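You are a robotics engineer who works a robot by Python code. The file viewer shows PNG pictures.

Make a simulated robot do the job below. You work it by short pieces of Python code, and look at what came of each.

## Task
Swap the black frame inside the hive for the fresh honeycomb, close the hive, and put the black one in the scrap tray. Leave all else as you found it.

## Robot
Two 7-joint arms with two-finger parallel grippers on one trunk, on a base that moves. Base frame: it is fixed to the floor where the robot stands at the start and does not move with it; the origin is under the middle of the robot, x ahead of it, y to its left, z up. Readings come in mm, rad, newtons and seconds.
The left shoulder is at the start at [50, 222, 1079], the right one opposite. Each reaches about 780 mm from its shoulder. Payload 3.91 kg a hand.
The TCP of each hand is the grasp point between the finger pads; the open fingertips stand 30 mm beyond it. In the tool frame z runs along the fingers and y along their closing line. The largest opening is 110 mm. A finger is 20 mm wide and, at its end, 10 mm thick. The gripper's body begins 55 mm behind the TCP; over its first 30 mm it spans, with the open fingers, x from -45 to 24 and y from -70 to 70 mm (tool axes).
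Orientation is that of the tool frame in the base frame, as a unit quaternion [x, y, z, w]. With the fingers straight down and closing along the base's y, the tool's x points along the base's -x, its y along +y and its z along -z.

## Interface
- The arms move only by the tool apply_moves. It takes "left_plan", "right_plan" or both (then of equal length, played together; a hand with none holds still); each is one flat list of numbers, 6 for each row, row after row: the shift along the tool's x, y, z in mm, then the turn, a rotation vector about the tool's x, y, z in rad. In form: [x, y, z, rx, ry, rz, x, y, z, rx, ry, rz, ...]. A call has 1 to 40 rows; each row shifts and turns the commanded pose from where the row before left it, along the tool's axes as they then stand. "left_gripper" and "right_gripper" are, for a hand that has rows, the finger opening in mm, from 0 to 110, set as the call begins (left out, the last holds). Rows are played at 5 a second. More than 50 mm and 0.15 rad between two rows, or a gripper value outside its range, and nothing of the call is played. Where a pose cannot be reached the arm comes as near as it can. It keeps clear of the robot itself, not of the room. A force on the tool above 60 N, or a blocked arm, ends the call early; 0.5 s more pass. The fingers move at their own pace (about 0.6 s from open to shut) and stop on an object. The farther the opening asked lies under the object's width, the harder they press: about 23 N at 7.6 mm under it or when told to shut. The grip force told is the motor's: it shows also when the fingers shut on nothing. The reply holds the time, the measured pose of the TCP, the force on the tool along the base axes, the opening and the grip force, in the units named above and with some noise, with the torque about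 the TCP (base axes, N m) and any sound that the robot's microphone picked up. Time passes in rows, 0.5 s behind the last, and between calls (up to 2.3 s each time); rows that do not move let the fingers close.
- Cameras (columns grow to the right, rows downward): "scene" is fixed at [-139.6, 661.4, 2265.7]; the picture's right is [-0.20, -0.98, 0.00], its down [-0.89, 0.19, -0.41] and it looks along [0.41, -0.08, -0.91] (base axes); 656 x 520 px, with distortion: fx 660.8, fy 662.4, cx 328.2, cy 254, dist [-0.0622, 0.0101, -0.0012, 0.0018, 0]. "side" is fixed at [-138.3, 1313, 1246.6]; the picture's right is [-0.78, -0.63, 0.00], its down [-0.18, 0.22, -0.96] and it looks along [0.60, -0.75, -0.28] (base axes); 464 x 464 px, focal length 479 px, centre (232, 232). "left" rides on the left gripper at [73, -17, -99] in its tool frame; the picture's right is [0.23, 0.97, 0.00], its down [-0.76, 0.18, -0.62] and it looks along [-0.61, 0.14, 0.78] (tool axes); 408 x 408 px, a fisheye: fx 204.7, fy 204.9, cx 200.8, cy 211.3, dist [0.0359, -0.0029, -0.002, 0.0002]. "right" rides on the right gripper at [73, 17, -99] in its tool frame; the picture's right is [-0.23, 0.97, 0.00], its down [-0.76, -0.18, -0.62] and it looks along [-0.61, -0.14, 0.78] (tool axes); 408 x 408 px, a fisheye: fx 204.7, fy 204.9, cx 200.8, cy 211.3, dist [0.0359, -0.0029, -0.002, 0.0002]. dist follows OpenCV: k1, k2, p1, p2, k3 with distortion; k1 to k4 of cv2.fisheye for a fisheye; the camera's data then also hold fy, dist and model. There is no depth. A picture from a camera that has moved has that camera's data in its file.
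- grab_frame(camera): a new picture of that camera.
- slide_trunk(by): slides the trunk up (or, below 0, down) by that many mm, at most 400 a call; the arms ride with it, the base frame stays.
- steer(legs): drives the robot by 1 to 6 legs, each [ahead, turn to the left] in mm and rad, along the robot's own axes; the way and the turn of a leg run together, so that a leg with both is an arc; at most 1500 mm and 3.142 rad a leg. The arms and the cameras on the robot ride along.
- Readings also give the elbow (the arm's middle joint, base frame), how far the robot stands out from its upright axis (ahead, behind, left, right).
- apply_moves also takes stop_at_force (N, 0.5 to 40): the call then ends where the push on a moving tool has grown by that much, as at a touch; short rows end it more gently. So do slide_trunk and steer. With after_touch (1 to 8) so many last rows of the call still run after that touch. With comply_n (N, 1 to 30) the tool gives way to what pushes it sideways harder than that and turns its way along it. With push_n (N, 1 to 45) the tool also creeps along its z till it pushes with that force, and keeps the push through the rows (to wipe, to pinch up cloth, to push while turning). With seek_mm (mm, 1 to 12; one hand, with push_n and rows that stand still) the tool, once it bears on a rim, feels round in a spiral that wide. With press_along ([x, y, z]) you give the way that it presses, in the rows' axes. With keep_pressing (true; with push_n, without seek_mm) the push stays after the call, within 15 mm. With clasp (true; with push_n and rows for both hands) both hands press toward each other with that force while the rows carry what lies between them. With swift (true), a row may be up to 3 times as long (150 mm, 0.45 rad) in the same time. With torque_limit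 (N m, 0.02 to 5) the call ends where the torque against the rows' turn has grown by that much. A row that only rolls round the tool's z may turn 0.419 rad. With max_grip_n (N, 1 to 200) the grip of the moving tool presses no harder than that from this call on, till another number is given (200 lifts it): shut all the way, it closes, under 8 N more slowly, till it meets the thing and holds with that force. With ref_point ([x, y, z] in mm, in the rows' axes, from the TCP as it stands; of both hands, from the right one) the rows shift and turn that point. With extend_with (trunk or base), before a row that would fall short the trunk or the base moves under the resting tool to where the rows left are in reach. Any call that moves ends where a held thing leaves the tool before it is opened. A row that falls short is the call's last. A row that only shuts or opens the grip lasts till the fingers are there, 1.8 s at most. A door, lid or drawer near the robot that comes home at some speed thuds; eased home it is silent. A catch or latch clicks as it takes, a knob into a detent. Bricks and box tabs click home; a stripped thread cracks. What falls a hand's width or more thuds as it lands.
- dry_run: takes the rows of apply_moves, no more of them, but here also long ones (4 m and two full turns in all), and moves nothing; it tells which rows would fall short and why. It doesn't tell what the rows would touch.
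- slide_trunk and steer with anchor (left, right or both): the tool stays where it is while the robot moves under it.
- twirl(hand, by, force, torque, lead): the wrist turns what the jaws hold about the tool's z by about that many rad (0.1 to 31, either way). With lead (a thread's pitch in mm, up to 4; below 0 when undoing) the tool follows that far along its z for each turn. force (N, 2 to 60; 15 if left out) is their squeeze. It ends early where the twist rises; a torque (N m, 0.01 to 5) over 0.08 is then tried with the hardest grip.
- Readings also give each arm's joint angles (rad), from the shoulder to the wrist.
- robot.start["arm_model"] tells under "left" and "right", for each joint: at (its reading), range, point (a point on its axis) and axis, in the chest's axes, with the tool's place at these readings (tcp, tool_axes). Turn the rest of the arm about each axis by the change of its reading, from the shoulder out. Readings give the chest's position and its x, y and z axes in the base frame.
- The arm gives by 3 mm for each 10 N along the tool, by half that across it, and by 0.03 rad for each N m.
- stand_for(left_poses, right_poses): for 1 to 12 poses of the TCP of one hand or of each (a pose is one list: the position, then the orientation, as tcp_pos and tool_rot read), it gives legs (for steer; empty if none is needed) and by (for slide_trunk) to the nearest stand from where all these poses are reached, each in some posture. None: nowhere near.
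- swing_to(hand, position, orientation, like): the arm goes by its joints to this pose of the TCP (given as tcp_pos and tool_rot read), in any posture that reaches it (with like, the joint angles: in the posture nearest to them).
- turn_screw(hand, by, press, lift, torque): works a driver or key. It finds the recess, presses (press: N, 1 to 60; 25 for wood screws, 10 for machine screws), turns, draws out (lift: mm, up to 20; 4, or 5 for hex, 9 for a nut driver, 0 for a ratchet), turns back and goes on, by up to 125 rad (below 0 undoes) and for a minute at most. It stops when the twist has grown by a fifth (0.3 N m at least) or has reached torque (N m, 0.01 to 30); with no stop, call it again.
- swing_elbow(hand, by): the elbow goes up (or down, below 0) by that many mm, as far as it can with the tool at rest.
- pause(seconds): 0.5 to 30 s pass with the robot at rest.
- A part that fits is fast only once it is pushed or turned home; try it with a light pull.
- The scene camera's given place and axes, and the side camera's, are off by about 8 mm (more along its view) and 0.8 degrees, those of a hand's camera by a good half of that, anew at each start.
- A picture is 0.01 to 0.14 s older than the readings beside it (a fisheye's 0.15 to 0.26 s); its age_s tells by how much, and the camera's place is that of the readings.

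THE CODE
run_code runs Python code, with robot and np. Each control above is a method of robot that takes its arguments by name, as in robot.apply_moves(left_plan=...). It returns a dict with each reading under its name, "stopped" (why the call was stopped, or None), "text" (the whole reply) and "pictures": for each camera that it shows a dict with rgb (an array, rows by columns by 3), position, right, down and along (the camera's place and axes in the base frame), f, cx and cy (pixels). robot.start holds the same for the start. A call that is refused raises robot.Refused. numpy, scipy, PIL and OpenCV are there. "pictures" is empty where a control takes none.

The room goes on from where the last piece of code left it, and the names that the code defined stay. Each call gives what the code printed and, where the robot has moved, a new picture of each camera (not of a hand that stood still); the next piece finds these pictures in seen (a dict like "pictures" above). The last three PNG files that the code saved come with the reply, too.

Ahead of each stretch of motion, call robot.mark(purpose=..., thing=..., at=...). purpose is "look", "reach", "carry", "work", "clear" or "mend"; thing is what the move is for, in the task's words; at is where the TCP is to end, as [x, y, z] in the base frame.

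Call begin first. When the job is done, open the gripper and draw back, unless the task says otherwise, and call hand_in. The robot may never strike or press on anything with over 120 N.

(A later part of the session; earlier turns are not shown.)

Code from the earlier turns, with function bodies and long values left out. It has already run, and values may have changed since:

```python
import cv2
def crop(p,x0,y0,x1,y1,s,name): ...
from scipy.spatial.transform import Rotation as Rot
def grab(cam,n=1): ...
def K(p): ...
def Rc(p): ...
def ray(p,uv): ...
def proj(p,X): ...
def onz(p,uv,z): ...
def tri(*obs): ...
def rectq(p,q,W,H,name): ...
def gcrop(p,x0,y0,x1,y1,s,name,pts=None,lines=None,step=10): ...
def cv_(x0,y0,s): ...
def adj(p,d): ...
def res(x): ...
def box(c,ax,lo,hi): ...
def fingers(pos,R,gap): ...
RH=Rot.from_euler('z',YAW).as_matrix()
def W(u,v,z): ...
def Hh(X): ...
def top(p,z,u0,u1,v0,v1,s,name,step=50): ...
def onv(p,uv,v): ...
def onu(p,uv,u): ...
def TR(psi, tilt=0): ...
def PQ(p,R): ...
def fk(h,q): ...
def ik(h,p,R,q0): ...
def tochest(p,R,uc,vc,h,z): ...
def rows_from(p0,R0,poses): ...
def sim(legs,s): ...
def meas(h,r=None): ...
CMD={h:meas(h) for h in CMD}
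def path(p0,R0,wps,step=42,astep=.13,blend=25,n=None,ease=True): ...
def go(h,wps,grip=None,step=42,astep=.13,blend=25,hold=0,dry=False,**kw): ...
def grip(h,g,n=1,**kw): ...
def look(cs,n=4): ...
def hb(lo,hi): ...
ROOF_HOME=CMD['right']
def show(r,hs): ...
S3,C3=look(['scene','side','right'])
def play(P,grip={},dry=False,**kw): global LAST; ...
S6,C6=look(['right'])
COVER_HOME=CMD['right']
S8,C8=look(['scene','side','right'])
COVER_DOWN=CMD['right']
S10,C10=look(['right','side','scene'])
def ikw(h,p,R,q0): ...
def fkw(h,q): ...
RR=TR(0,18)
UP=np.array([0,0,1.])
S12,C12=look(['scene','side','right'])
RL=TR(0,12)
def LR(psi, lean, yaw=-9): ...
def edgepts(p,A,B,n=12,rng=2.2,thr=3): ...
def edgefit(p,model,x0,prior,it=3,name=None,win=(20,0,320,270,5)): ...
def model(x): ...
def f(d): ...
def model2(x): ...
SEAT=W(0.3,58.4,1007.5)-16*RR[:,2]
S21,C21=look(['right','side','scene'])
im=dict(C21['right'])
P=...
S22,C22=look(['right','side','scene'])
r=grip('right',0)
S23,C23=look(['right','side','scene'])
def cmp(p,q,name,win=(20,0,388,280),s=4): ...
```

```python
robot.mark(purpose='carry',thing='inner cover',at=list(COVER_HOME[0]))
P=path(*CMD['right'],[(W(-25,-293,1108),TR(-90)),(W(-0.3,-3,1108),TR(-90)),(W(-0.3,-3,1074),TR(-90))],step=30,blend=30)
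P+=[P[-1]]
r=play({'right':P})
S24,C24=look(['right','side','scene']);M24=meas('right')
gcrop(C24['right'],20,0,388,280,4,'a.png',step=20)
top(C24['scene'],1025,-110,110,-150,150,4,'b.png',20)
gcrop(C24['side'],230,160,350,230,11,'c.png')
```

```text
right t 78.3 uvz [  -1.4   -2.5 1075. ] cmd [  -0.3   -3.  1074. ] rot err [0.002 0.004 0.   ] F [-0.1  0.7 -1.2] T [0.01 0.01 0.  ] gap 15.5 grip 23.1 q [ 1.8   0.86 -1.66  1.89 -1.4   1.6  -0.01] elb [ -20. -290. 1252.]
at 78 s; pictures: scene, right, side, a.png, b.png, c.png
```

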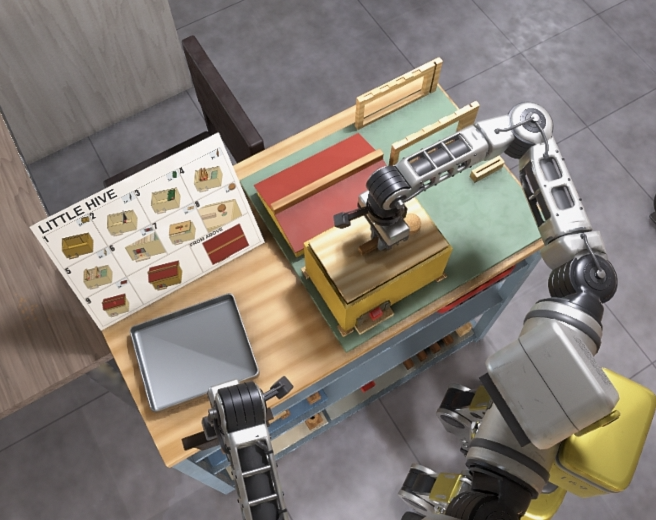

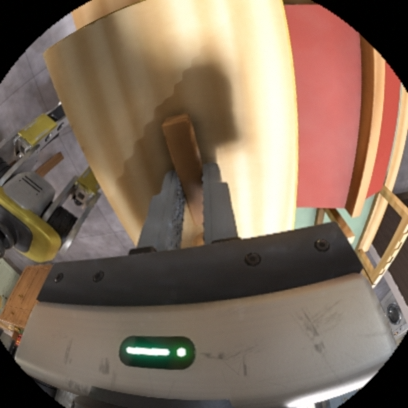

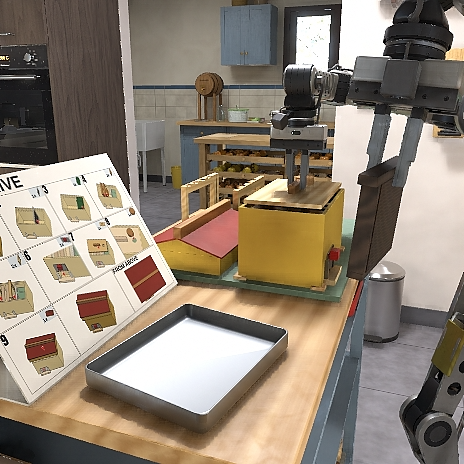

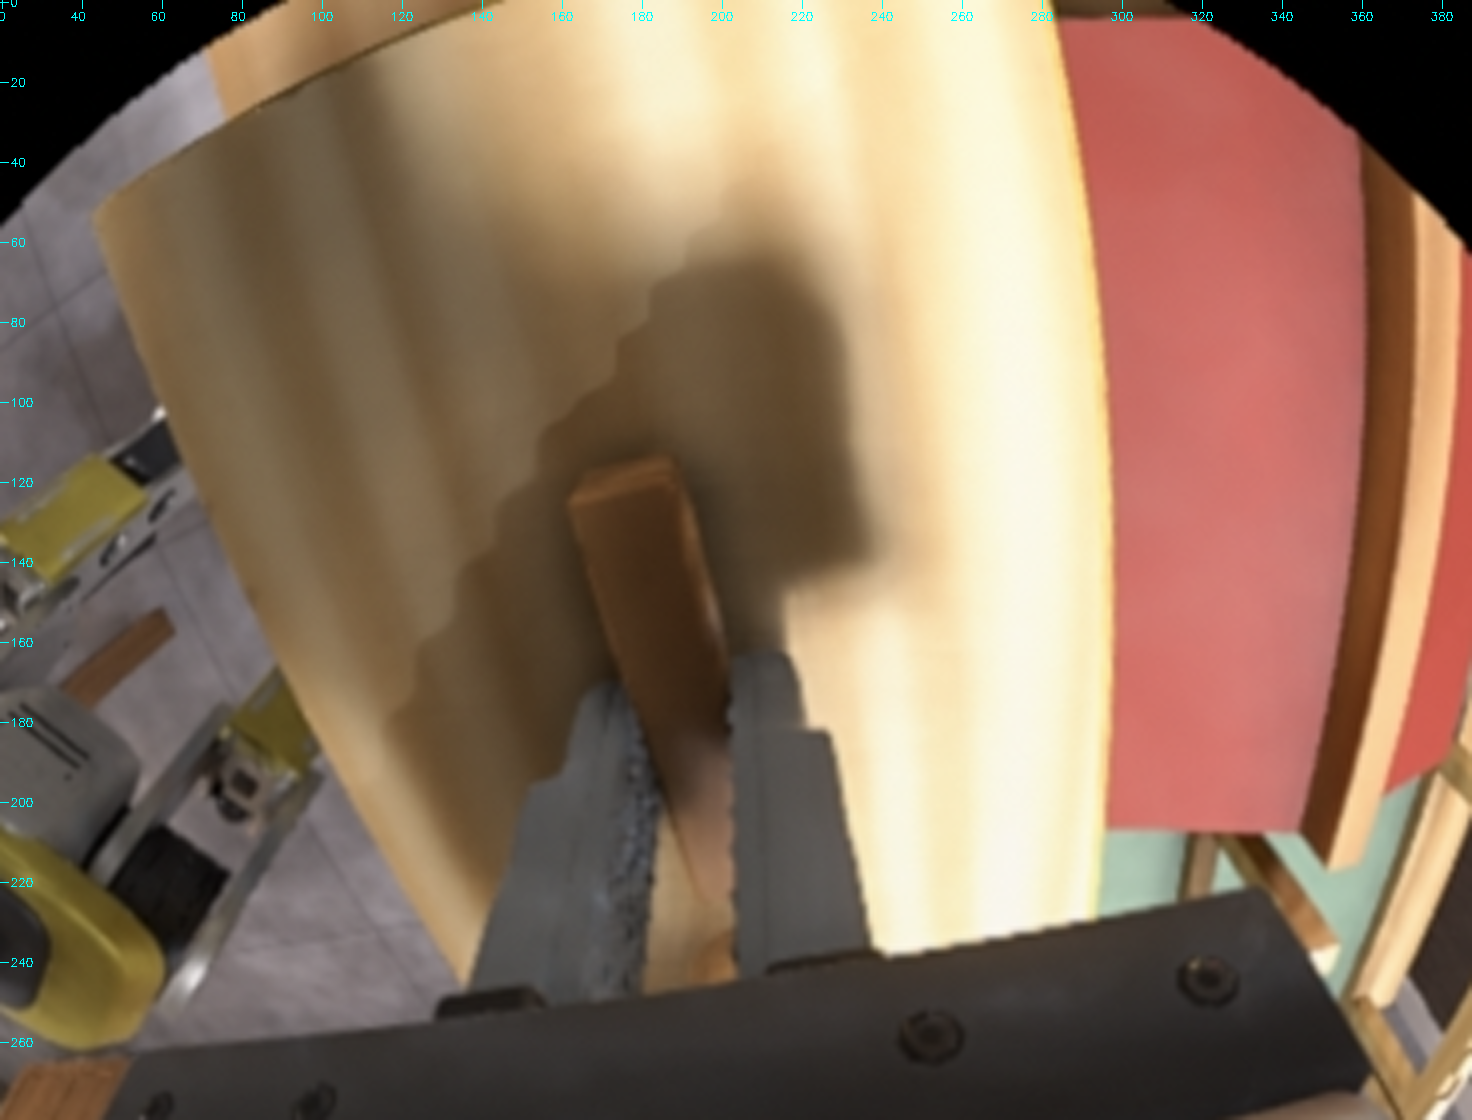

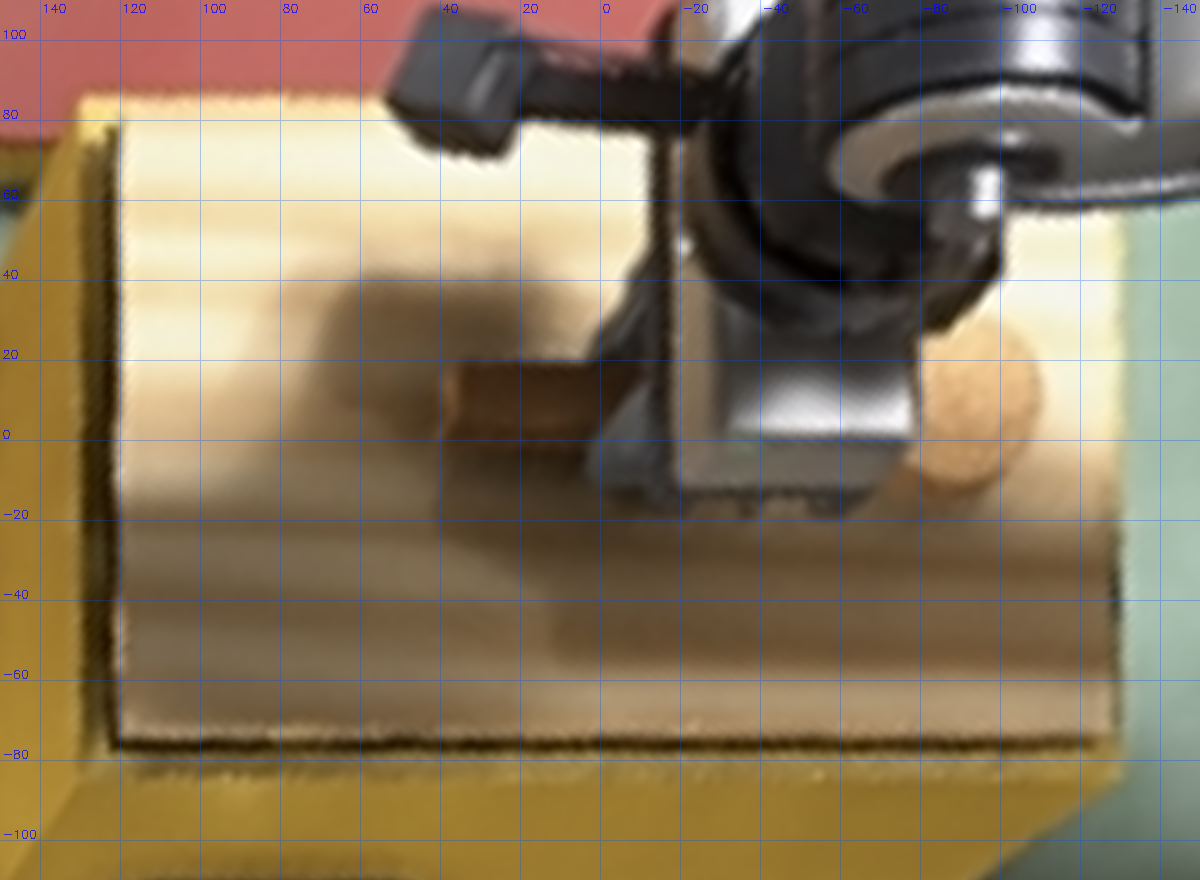

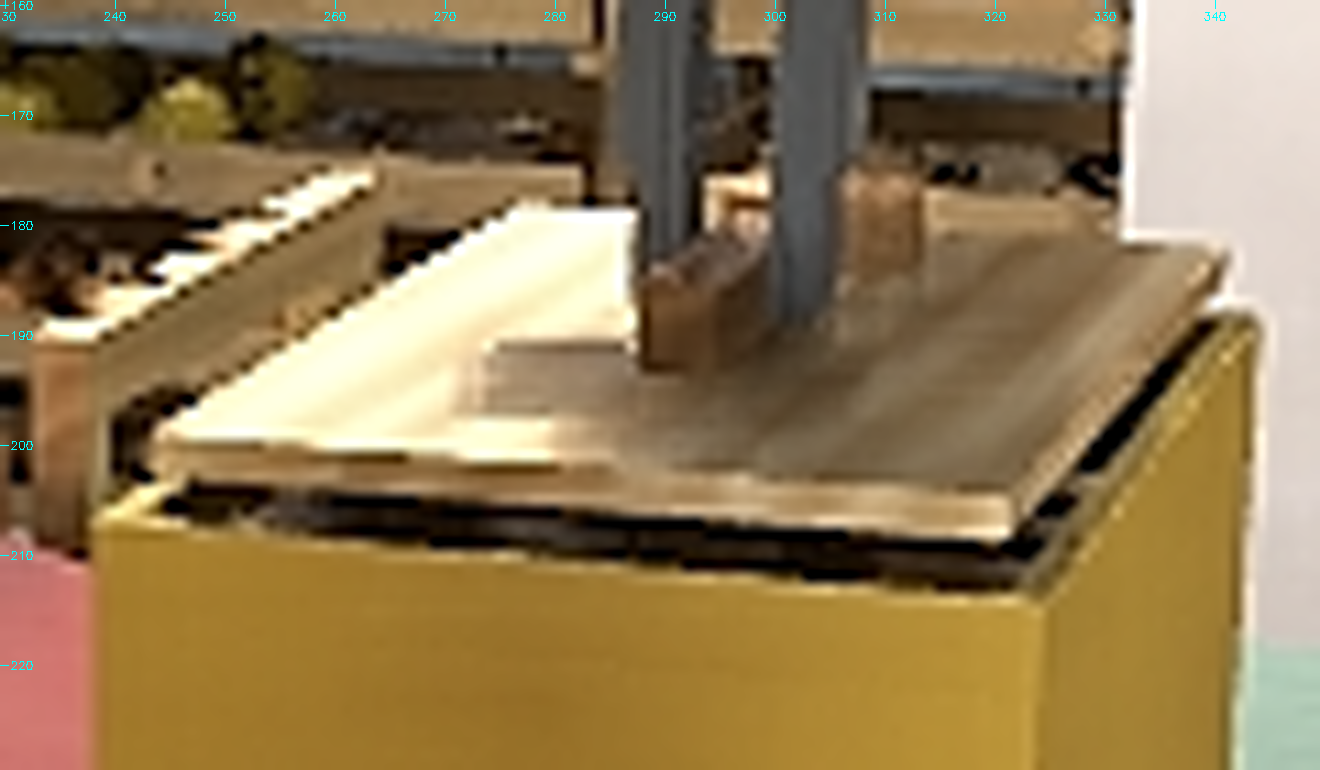

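```python
RC_=TR(-90.1)
P=[(W(0.1,-3.2,z),RC_) for z in (1071,1068,1065,1061,1057,1054,1052)]
r=play({'right':P},stop_at_force=5)
S25,C25=look(['right','side','scene']);M25=meas('right')
cmp(S8['right'],S25['right'],'a.png')
gcrop(C25['side'],230,160,350,230,11,'c.png')
```

```text
right t 80.5 uvz [   0.4   -3.3 1055.3] cmd [   0.1   -3.2 1055.3] rot err [ 0.003 -0.     0.005] F [-0.9 -1.1 -0.3] T [-0.05 -0.11  0.05] gap 15.5 grip 23.1 q [ 1.76  0.87 -1.68  1.9  -1.44  1.57 -0.  ] elb [ -22. -292. 1244.]
STOP stopped in row 7 (right hand): the force on the tool changed by as much as was asked; the commanded pose now lies on the row's line, as far along as the tool got {'stopped in row 7 (right hand)': "the force on the tool changed by as much as was asked; the commanded pose now lies on the row's line, as far along as the tool got"}
at 81 s; pictures: scene, right, side, a.png, c.png
```

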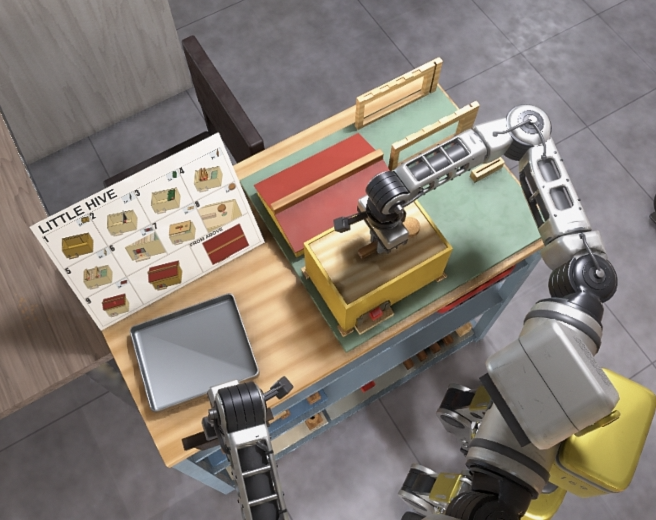

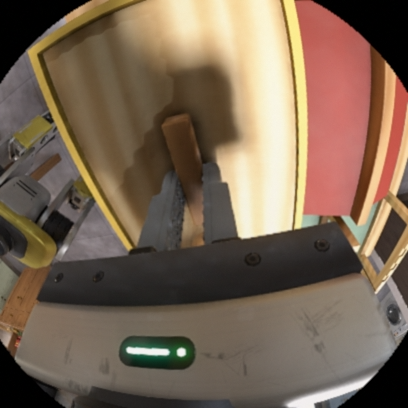

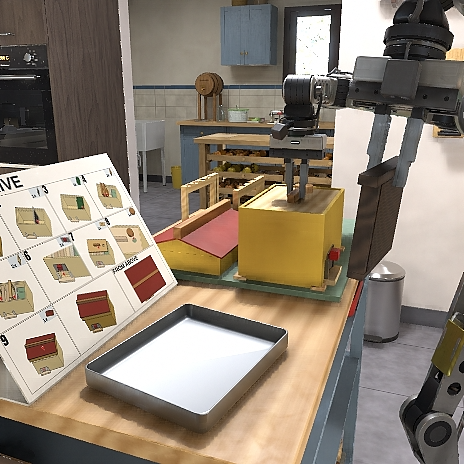

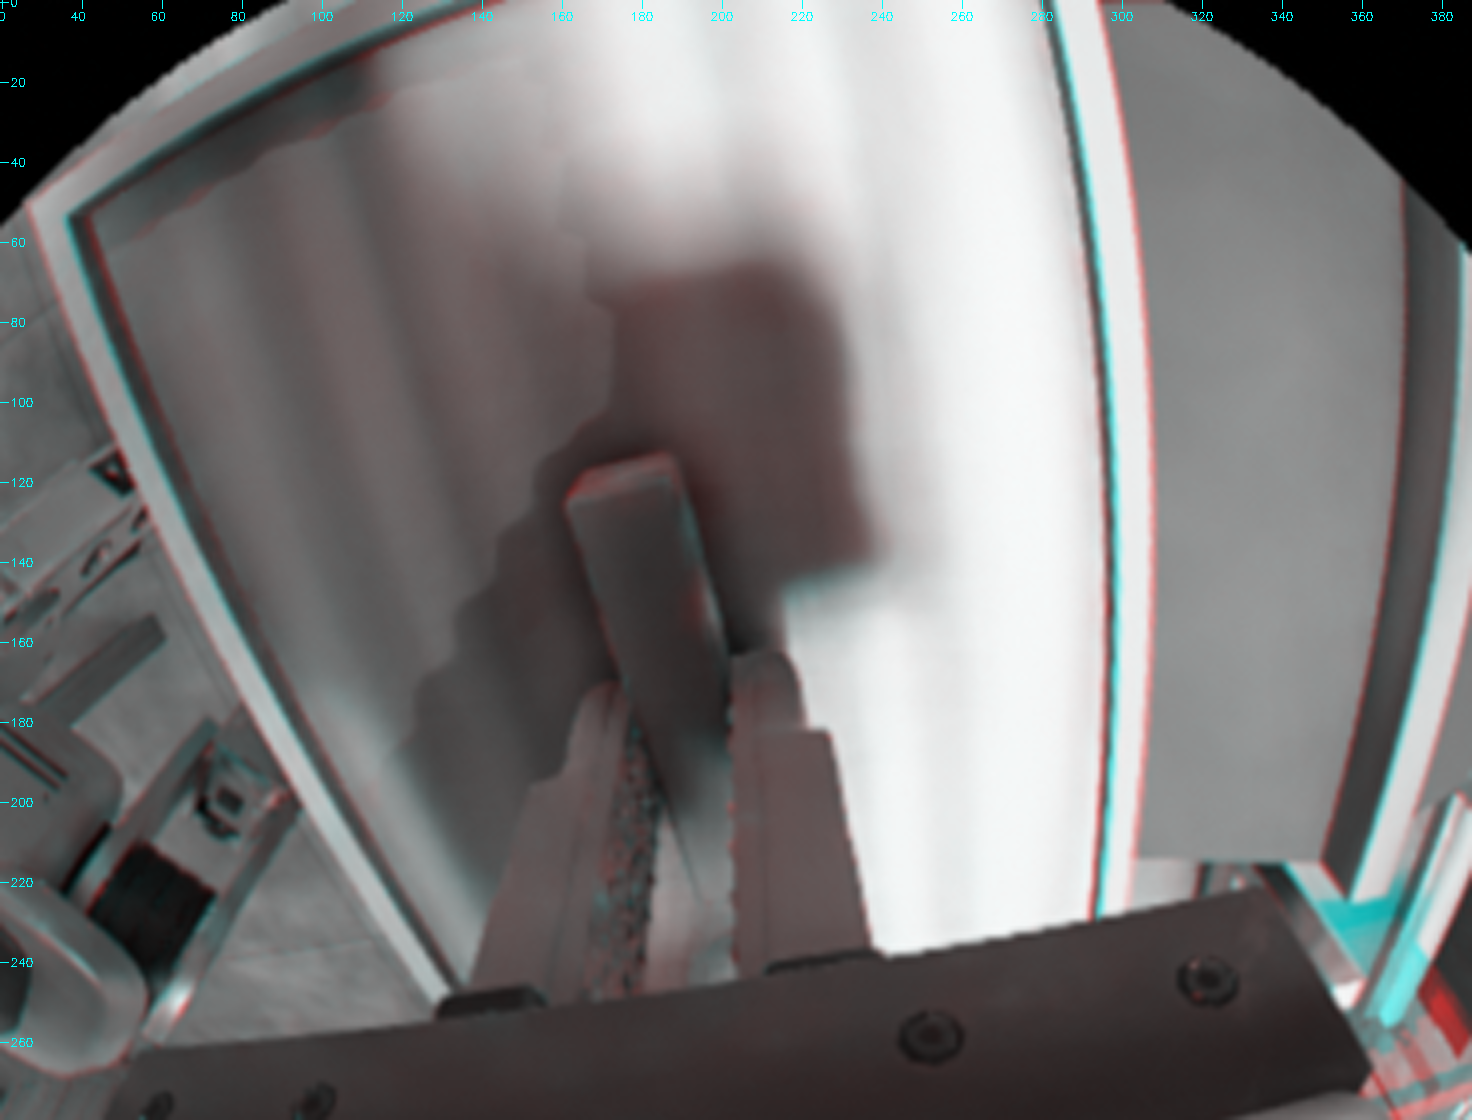

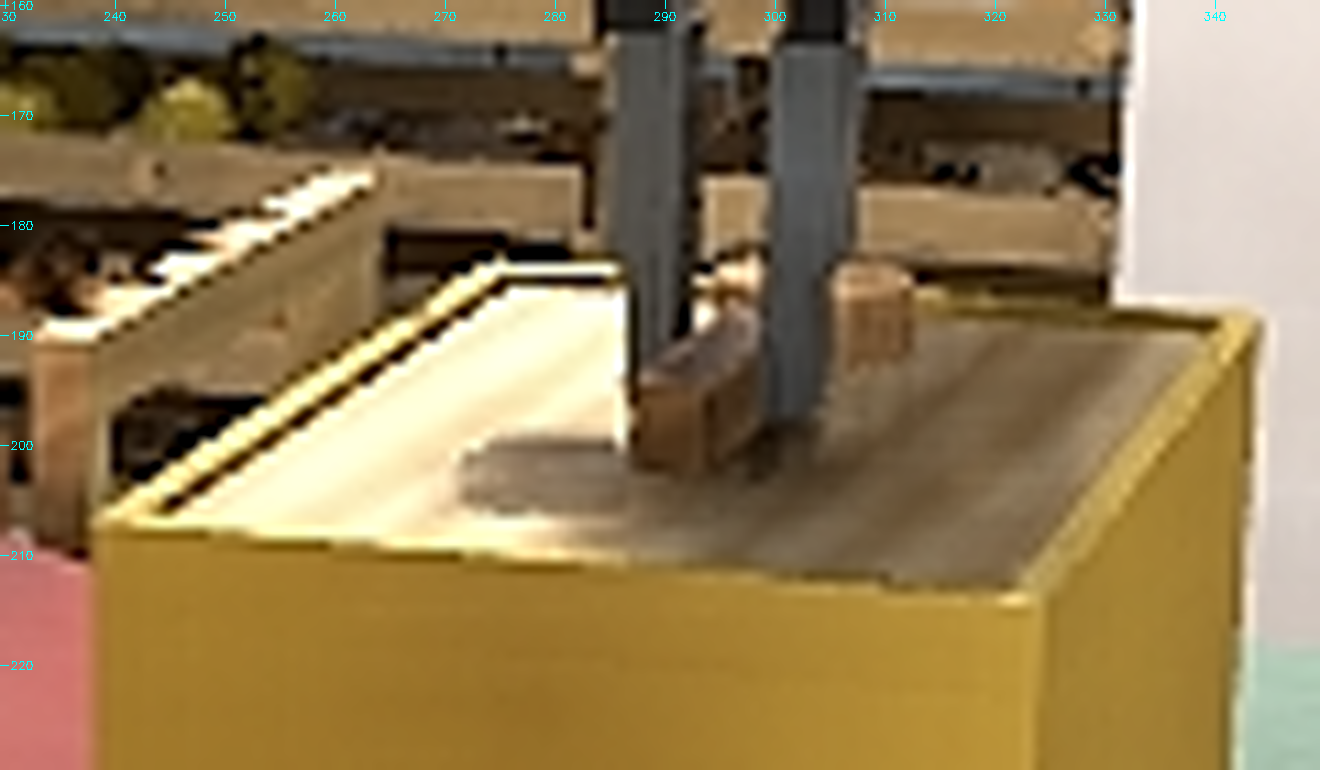

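```python
robot.mark(purpose='clear',thing='inner cover',at=list(W(0,-3,1092)))
r=grip('right',38)
robot.mark(purpose='reach',thing='hive roof',at=list(W(218.3,-8,978.5)))
P=path(*CMD['right'],[(W(0,-3,1095),TR(-90)),(W(218.3,-8,1095),TR(-90)),(W(218.3,-8,1005),TR(-90))],step=36,blend=35)
P+=path(*P[-1],[(W(218.3,-8,978.5),TR(-90))],step=10,ease=False)
r=play({'right':P})
S26a,C26a=look(['right'])
cmp(S6['right'],S26a['right'],'a.png')
```

```text
right t 81.1 uvz [   0.4   -3.3 1055.3] cmd [   0.1   -3.2 1055.3] rot err [ 0.003 -0.     0.005] F [ 0.5  0.  -0.1] T [ 0.03 -0.    0.01] gap 37.5 grip 0.0 q [ 1.76  0.87 -1.68  1.9  -1.44  1.57 -0.  ] elb [ -22. -292. 1244.]
  meanF [-0.32 -0.22  0.08]
right t 84.3 uvz [219.3  -8.9 977.1] cmd [218.3  -8.  978.5] rot err [ 0.003 -0.     0.003] F [-0.3  0.3 -0.5] T [ 0.02 -0.04 -0.03] gap 37.5 grip 0.0 q [ 1.53  0.51 -1.66  0.69 -1.51  1.47 -0.85] elb [  -8. -184. 1193.]
at 84 s; pictures: scene, right, side, a.png
```

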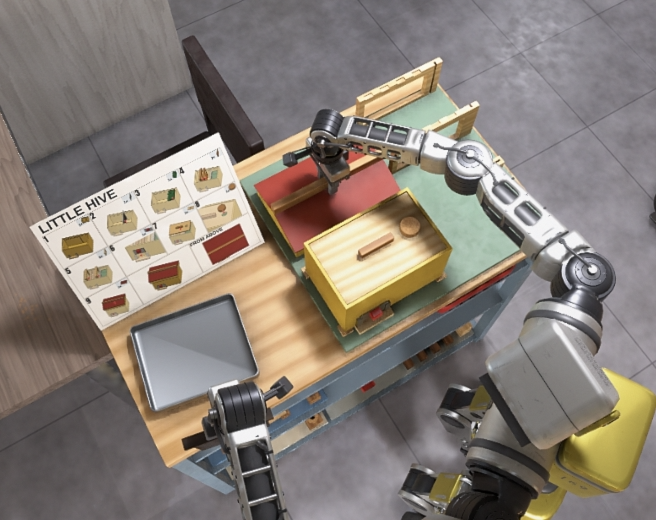

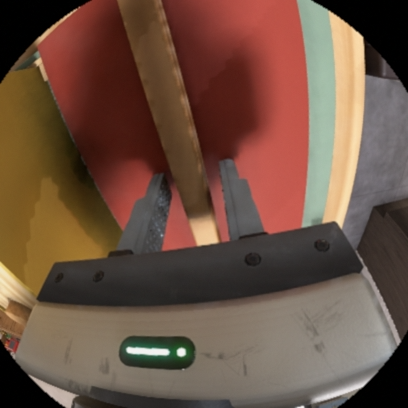

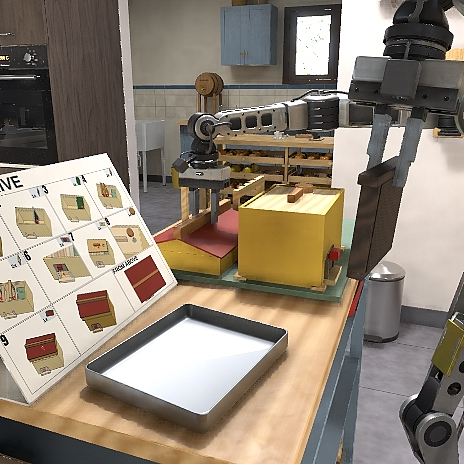

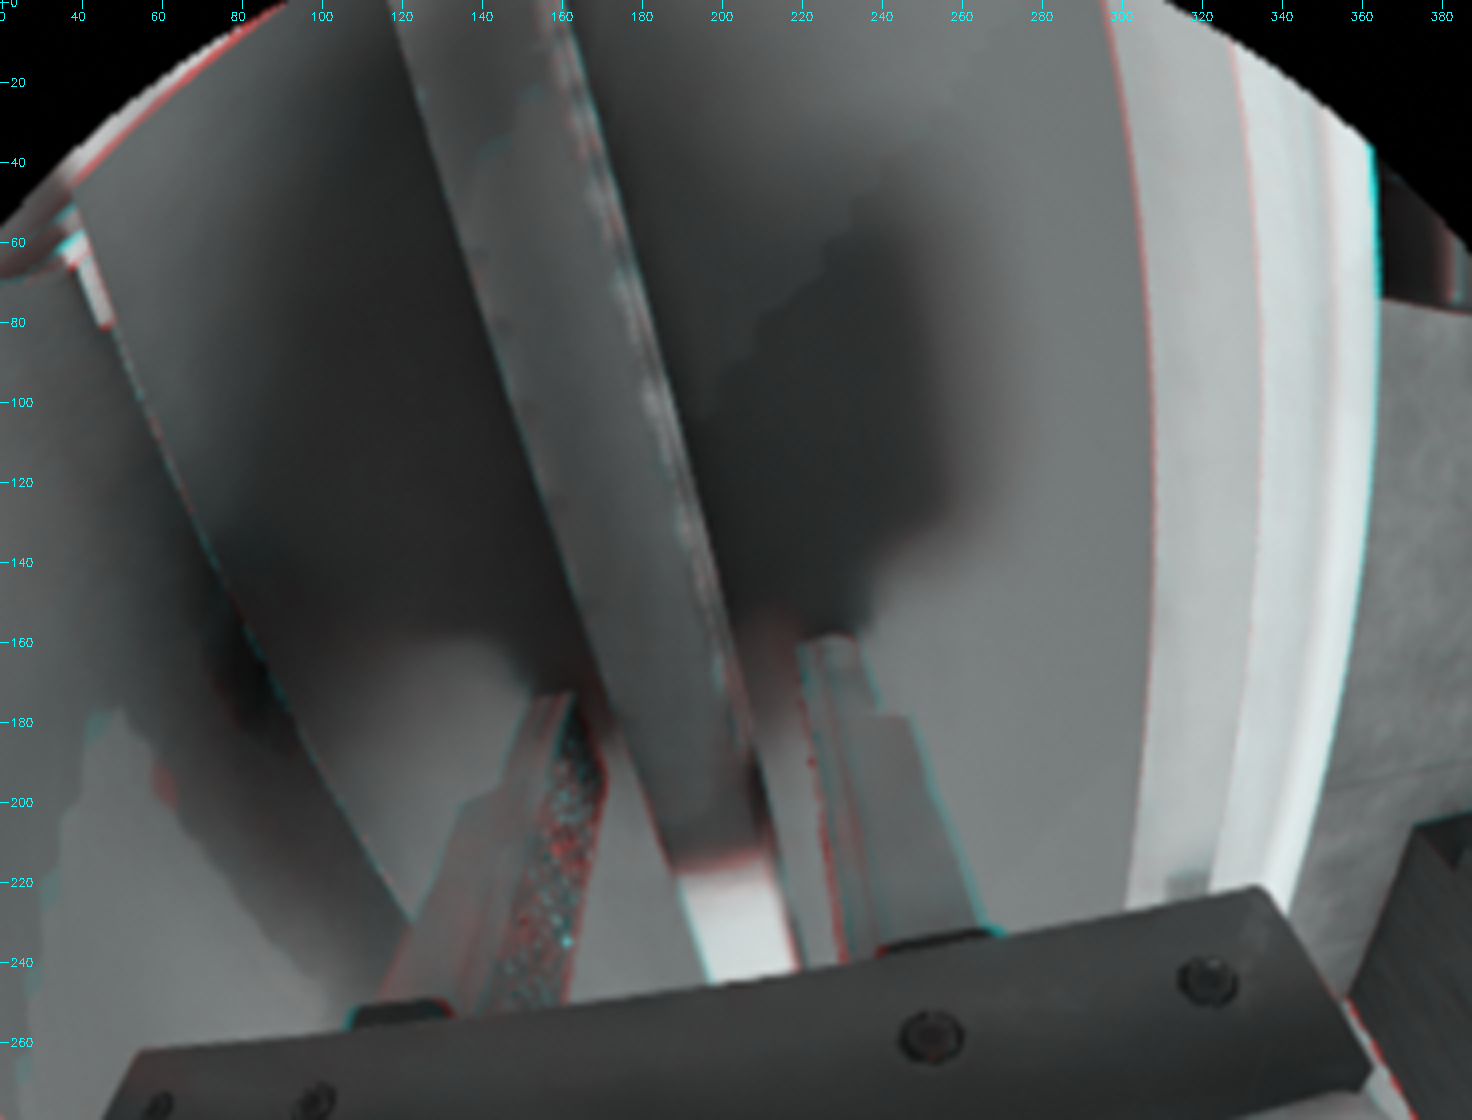

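```python
r=grip('right',0)
robot.mark(purpose='carry',thing='hive roof',at=list(ROOF_HOME[0]))
if 16<r['right_finger_gap']<19:
    P=path(*CMD['right'],[(W(218,-8,1188),TR(-90)),(W(-0.5,1,1188),TR(-90)),(W(-0.5,1,1139),TR(-90))],step=28,blend=35)
    P+=[P[-1]]
    r=play({'right':P})
S26,C26=look(['right','side','scene']);M26=meas('right')
cmp(S3['right'],S26['right'],'a.png')
L=hb([-9.5,-144,1105],[8.5,144,1128])+hb([-100.5,-144,1074.8],[100.5,144,1074.8])+hb([-96.3,-140,1034],[95,140,1034])
gcrop(C26['side'],220,130,360,240,9,'b.png',lines=L)
gcrop(C26['scene'],280,150,480,340,6,'c.png',lines=L)
```

```text
right t 84.9 uvz [218.3  -8.3 977.3] cmd [218.3  -8.  978.5] rot err [0.002 0.001 0.002] F [ 0.6  0.3 -0.4] T [ 0.01  0.01 -0.03] gap 17.8 grip 23.1 q [ 1.53  0.51 -1.66  0.69 -1.51  1.48 -0.85] elb [  -8. -184. 1193.]
  meanF [-0.31 -0.26 -0.2 ]
right t 89.1 uvz [  -0.4    1.2 1139.8] cmd [  -0.5    1.  1139. ] rot err [0.004 0.001 0.003] F [-0.4  0.3 -5.2] T [ 0.02 -0.02  0.02] gap 17.8 grip 23.1 q [ 1.89  0.82 -1.57  1.81 -1.3   1.74 -0.02] elb [ -23. -282. 1275.]
at 89 s; pictures: scene, right, side, a.png, b.png, c.png
```

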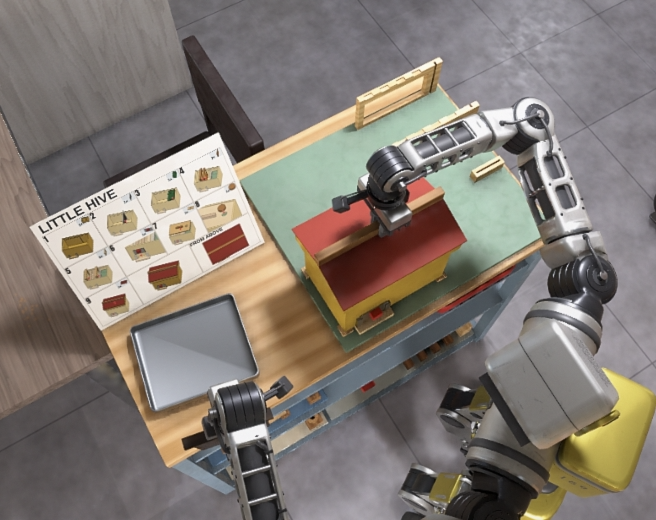

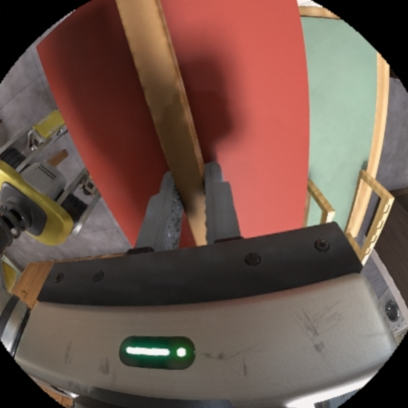

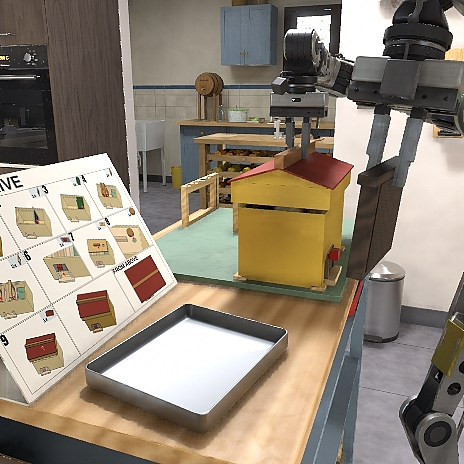

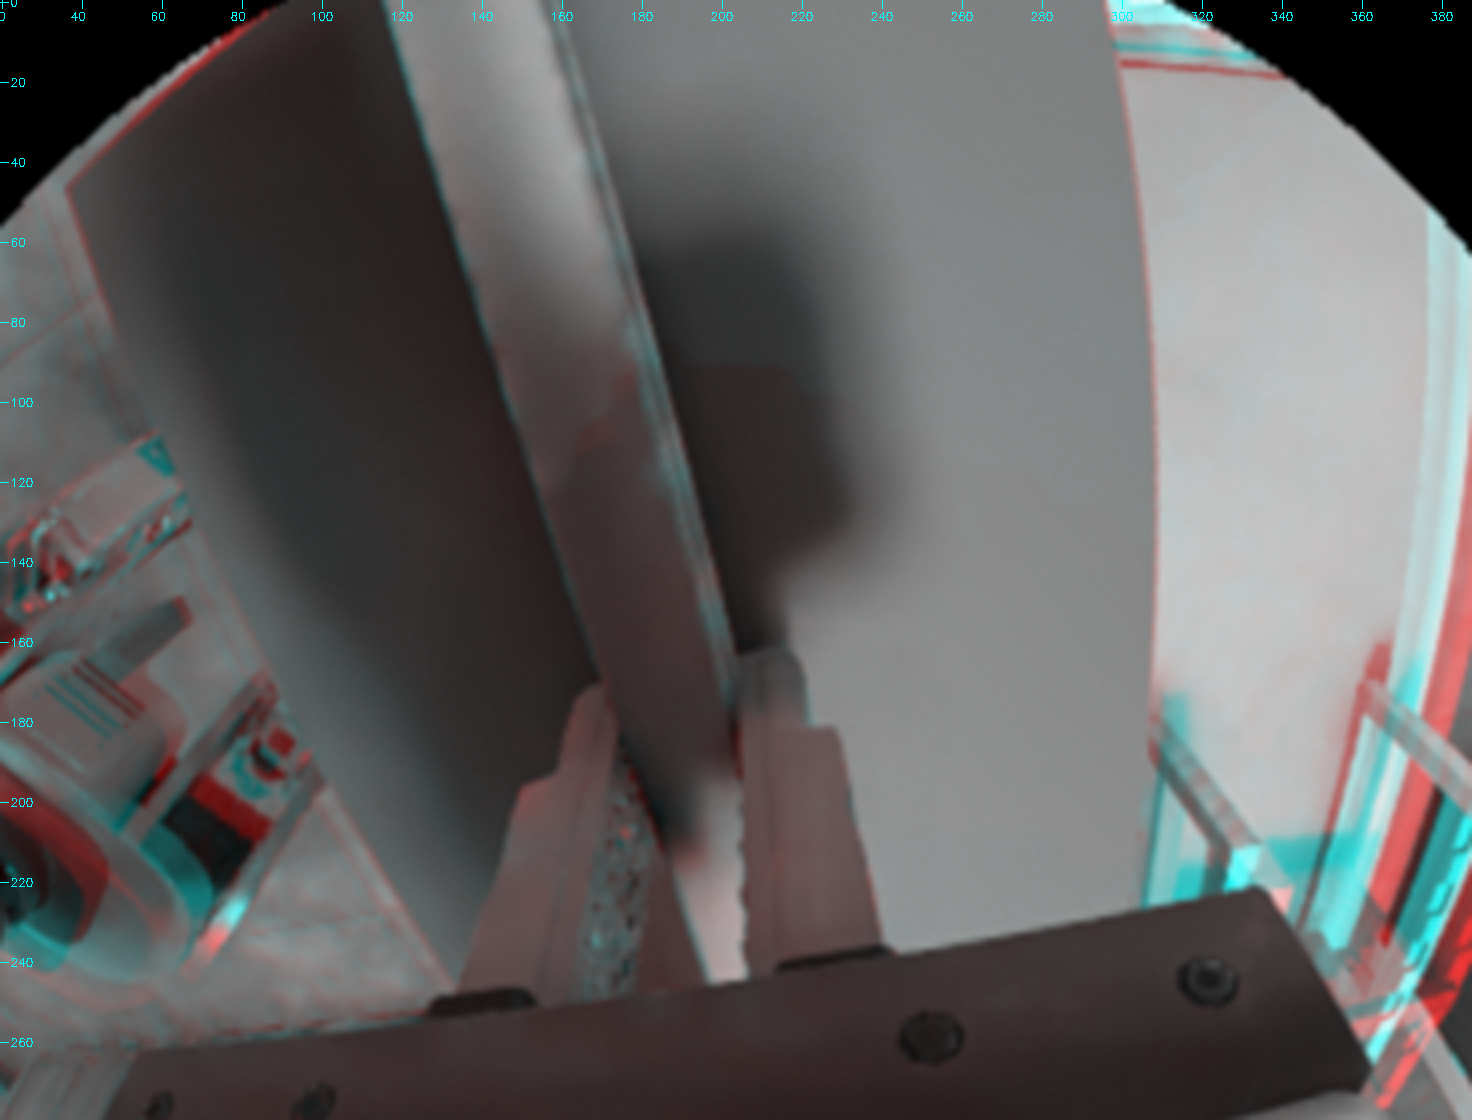

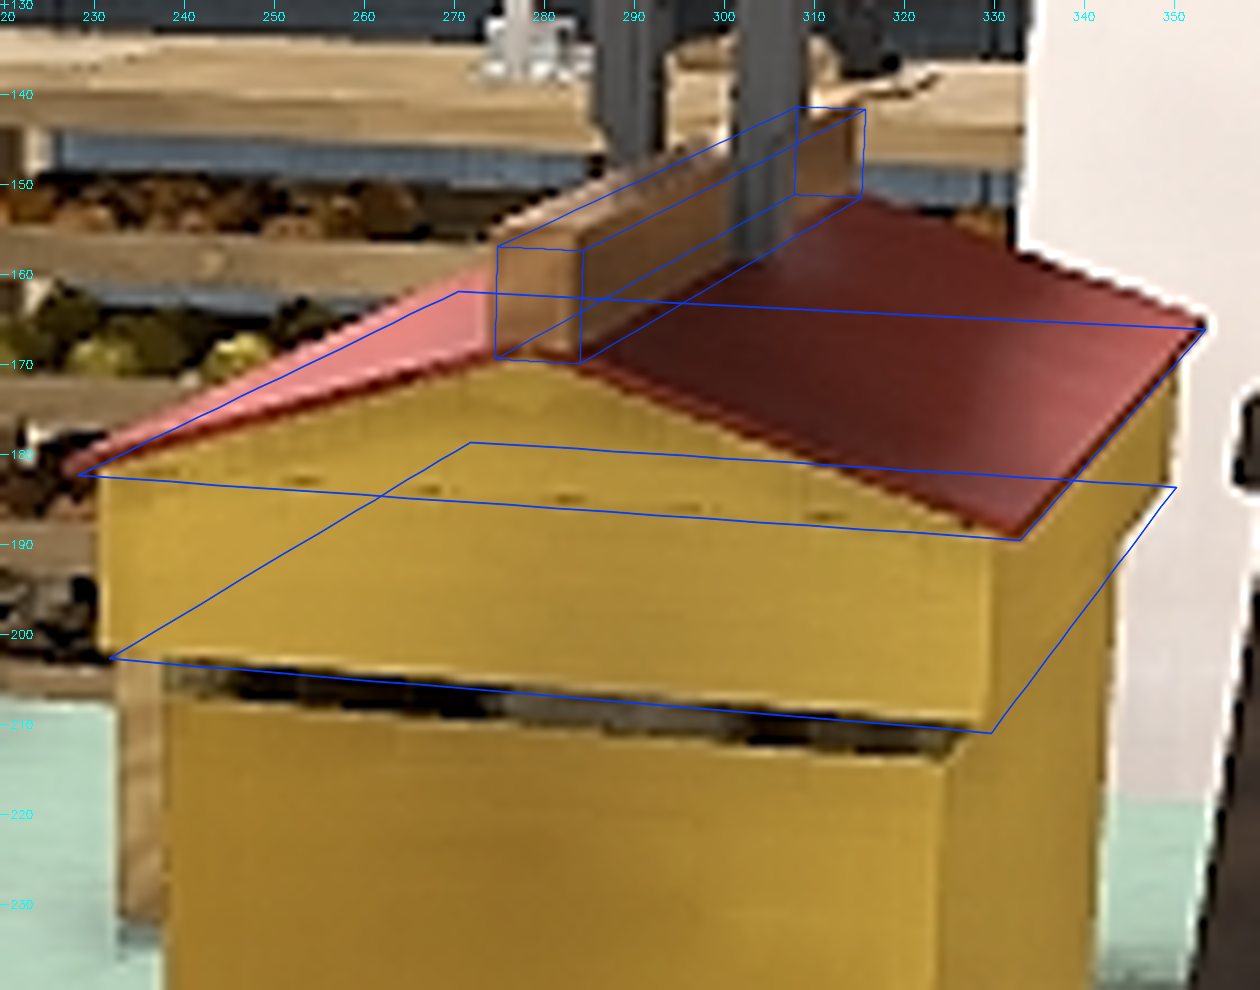

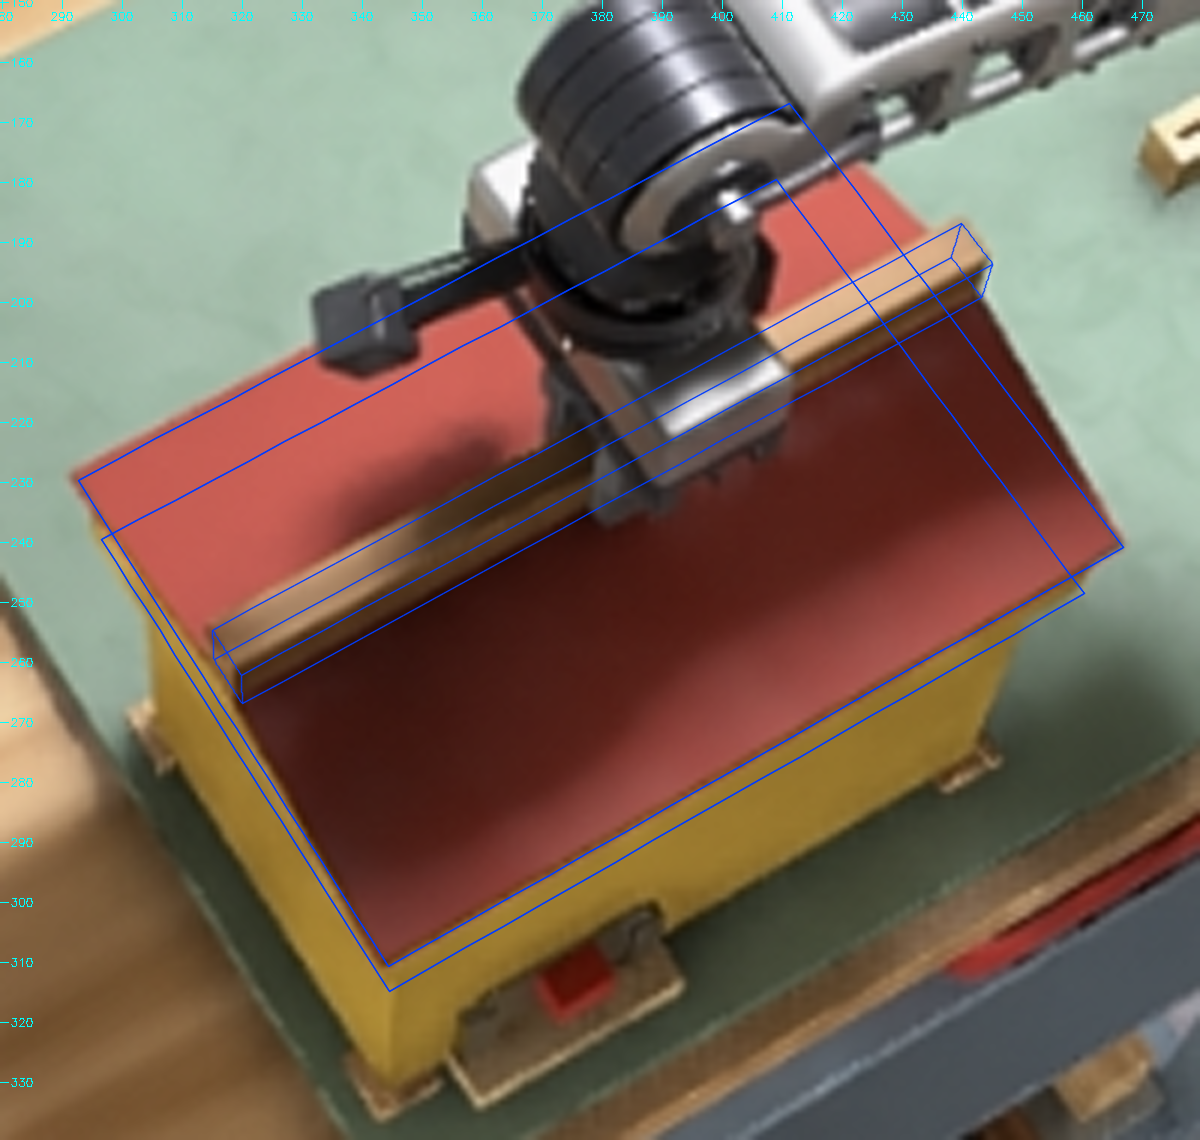

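```python
P=[(W(-0.9,0.1,z),TR(-90.05)) for z in (1135,1131,1127,1123,1119,1115,1112,1110,1108.5)]
r=play({'right':P},stop_at_force=7)
S27,C27=look(['right','side','scene']);M27=meas('right')
cmp(S3['side'],S27['side'],'a.png',(220,130,360,300),7)
```

```text
right t 91.5 uvz [  -0.3    0.3 1111.9] cmd [  -0.9    0.1 1111.9] rot err [0.002 0.001 0.004] F [ 0.3  0.4 -4.7] T [-0.01 -0.01  0.  ] gap 17.8 grip 22.6 q [ 1.86  0.84 -1.62  1.85 -1.34  1.68 -0.01] elb [ -23. -283. 1266.]
STOP stopped in row 9 (right hand): the force on the tool changed by as much as was asked; the commanded pose now lies on the row's line, as far along as the tool got {'stopped in row 9 (right hand)': "the force on the tool changed by as much as was asked; the commanded pose now lies on the row's line, as far along as the tool got"}
at 92 s; pictures: scene, right, side, a.png
```

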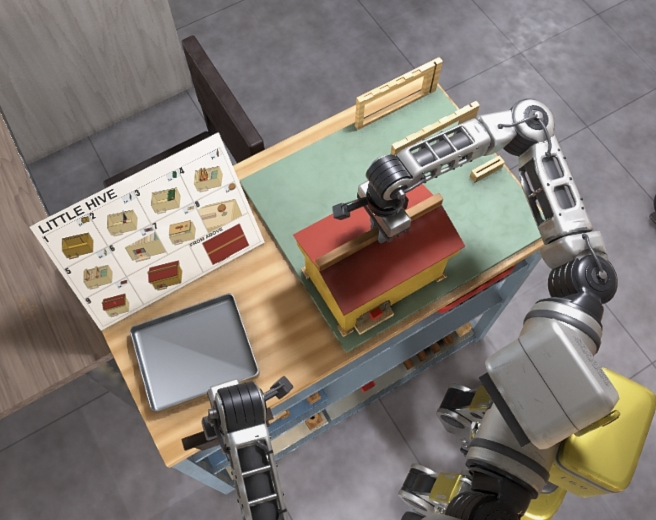

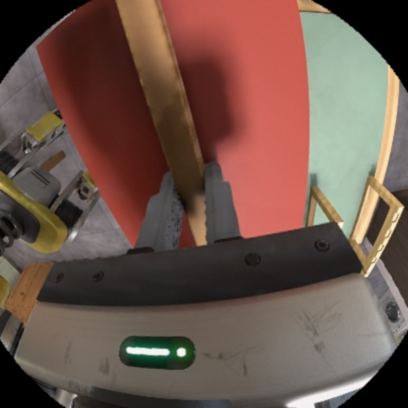

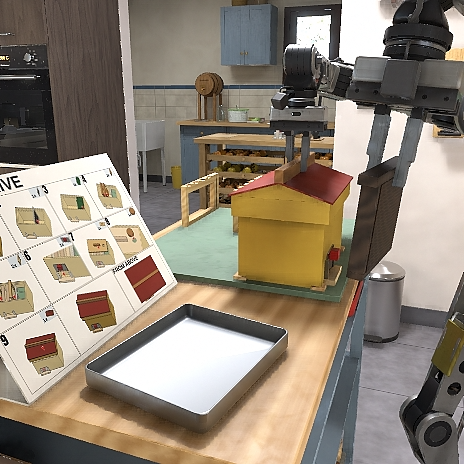

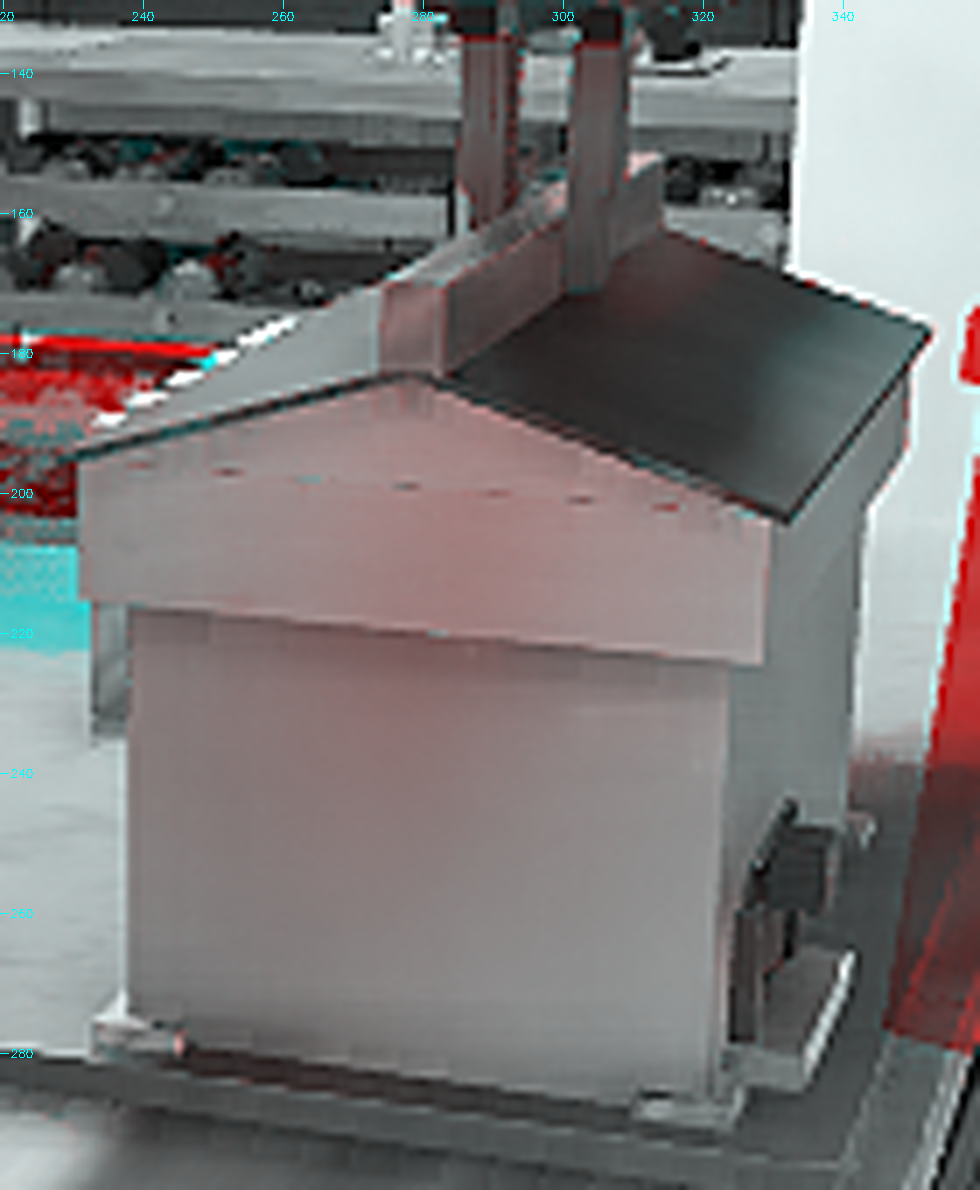

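```python
MT=RH@Rot.from_euler('z',-10.2,degrees=True).as_matrix();ta,tb=MT[:,0],MT[:,1];TC=W(43.3,435.6,0)
al=np.radians(42);dd=np.cos(al)*ta-np.sin(al)*UP;nn=np.sin(al)*ta+np.cos(al)*UP
RT=LR(90,48,-10.2);print(RT@RL.T@(-UP)-dd)
PB=TC+76*ta+858.5*UP
TD=PB+9*nn-125*dd-3.8*tb;print(Hh(TD))
PL=path(*CMD['left'],[(TD+110*UP-15*ta,RT),(TD+14*UP,RT)],step=30,astep=.11,blend=45)
ok=play({'left':PL+[(TD-80*UP-40*ta,RT),(TD+60*UP-140*ta,RT)]},dry=True)
robot.mark(purpose='clear',thing='hive roof',at=list(W(-50,-210,1200)))
r=play({'right':[(W(-0.9,0.1,1111.2),TR(-90.05))]*2},{'right':45})
if r['right_finger_gap']>35:
    r=go('right',[(W(-1,0,1175),TR(-90)),(W(-50,-210,1200),TR(-90))],step=36,blend=25)
    if ok:
        robot.mark(purpose='carry',thing='black frame',at=list(TD))
        r=play({'left':PL})
S28,C28=look(['left','side','scene']);M28=meas('left')
AX=np.array([tb,nn,dd]).T;pc=M28[0]+3.8*tb
L=box(pc,AX,[-77,-10,9],[77,10,19])+box(pc,AX,[-64,-9,19],[64,9,125])+box(TC,MT,[-99,-119,858],[99,119,887.5])
gcrop(C28['side'],70,200,350,450,4,'a.png',lines=L,step=20)
gcrop(C28['scene'],110,270,300,440,6,'b.png',lines=L,step=20)
```

```text
[-0. -0.  0.]
[ 31.928 433.785 948.83 ]
every row is in reach
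right t 92.3 uvz [  -1.2    0.5 1112.1] cmd [  -0.9    0.1 1111.2] rot err [0.002 0.001 0.004] F [ 0.2  0.7 -0.4] T [ 0.01 -0.01 -0.02] gap 44.8 grip 0.1 q [ 1.86  0.84 -1.62  1.85 -1.34  1.68 -0.01] elb [ -22. -284. 1268.]
right t 94.9 uvz [ -50.3 -209.9 1198.7] cmd [ -50. -210. 1200.] rot err [0.005 0.004 0.003] F [-0.6  0.  -0.3] T [ 0.04 -0.    0.  ] gap 44.8 grip 0.2 q [ 2.97  1.44 -2.33  2.15 -1.07  2.01 -0.27] elb [-136. -454. 1257.]
left t 97.9 uvz [ 32.6 432.2 963. ] cmd [ 31.9 433.8 962.8] rot err [-0.003 -0.002 -0.005] F [-0.3  0.3 -0.4] T [-0.03  0.09  0.  ] gap 19.7 grip 23.0 q [ 1.31  0.58 -1.52  1.18  1.16 -0.56  1.7 ] elb [-396.  420. 1141.]
at 98 s; pictures: scene, right, left, side, a.png, b.png
```

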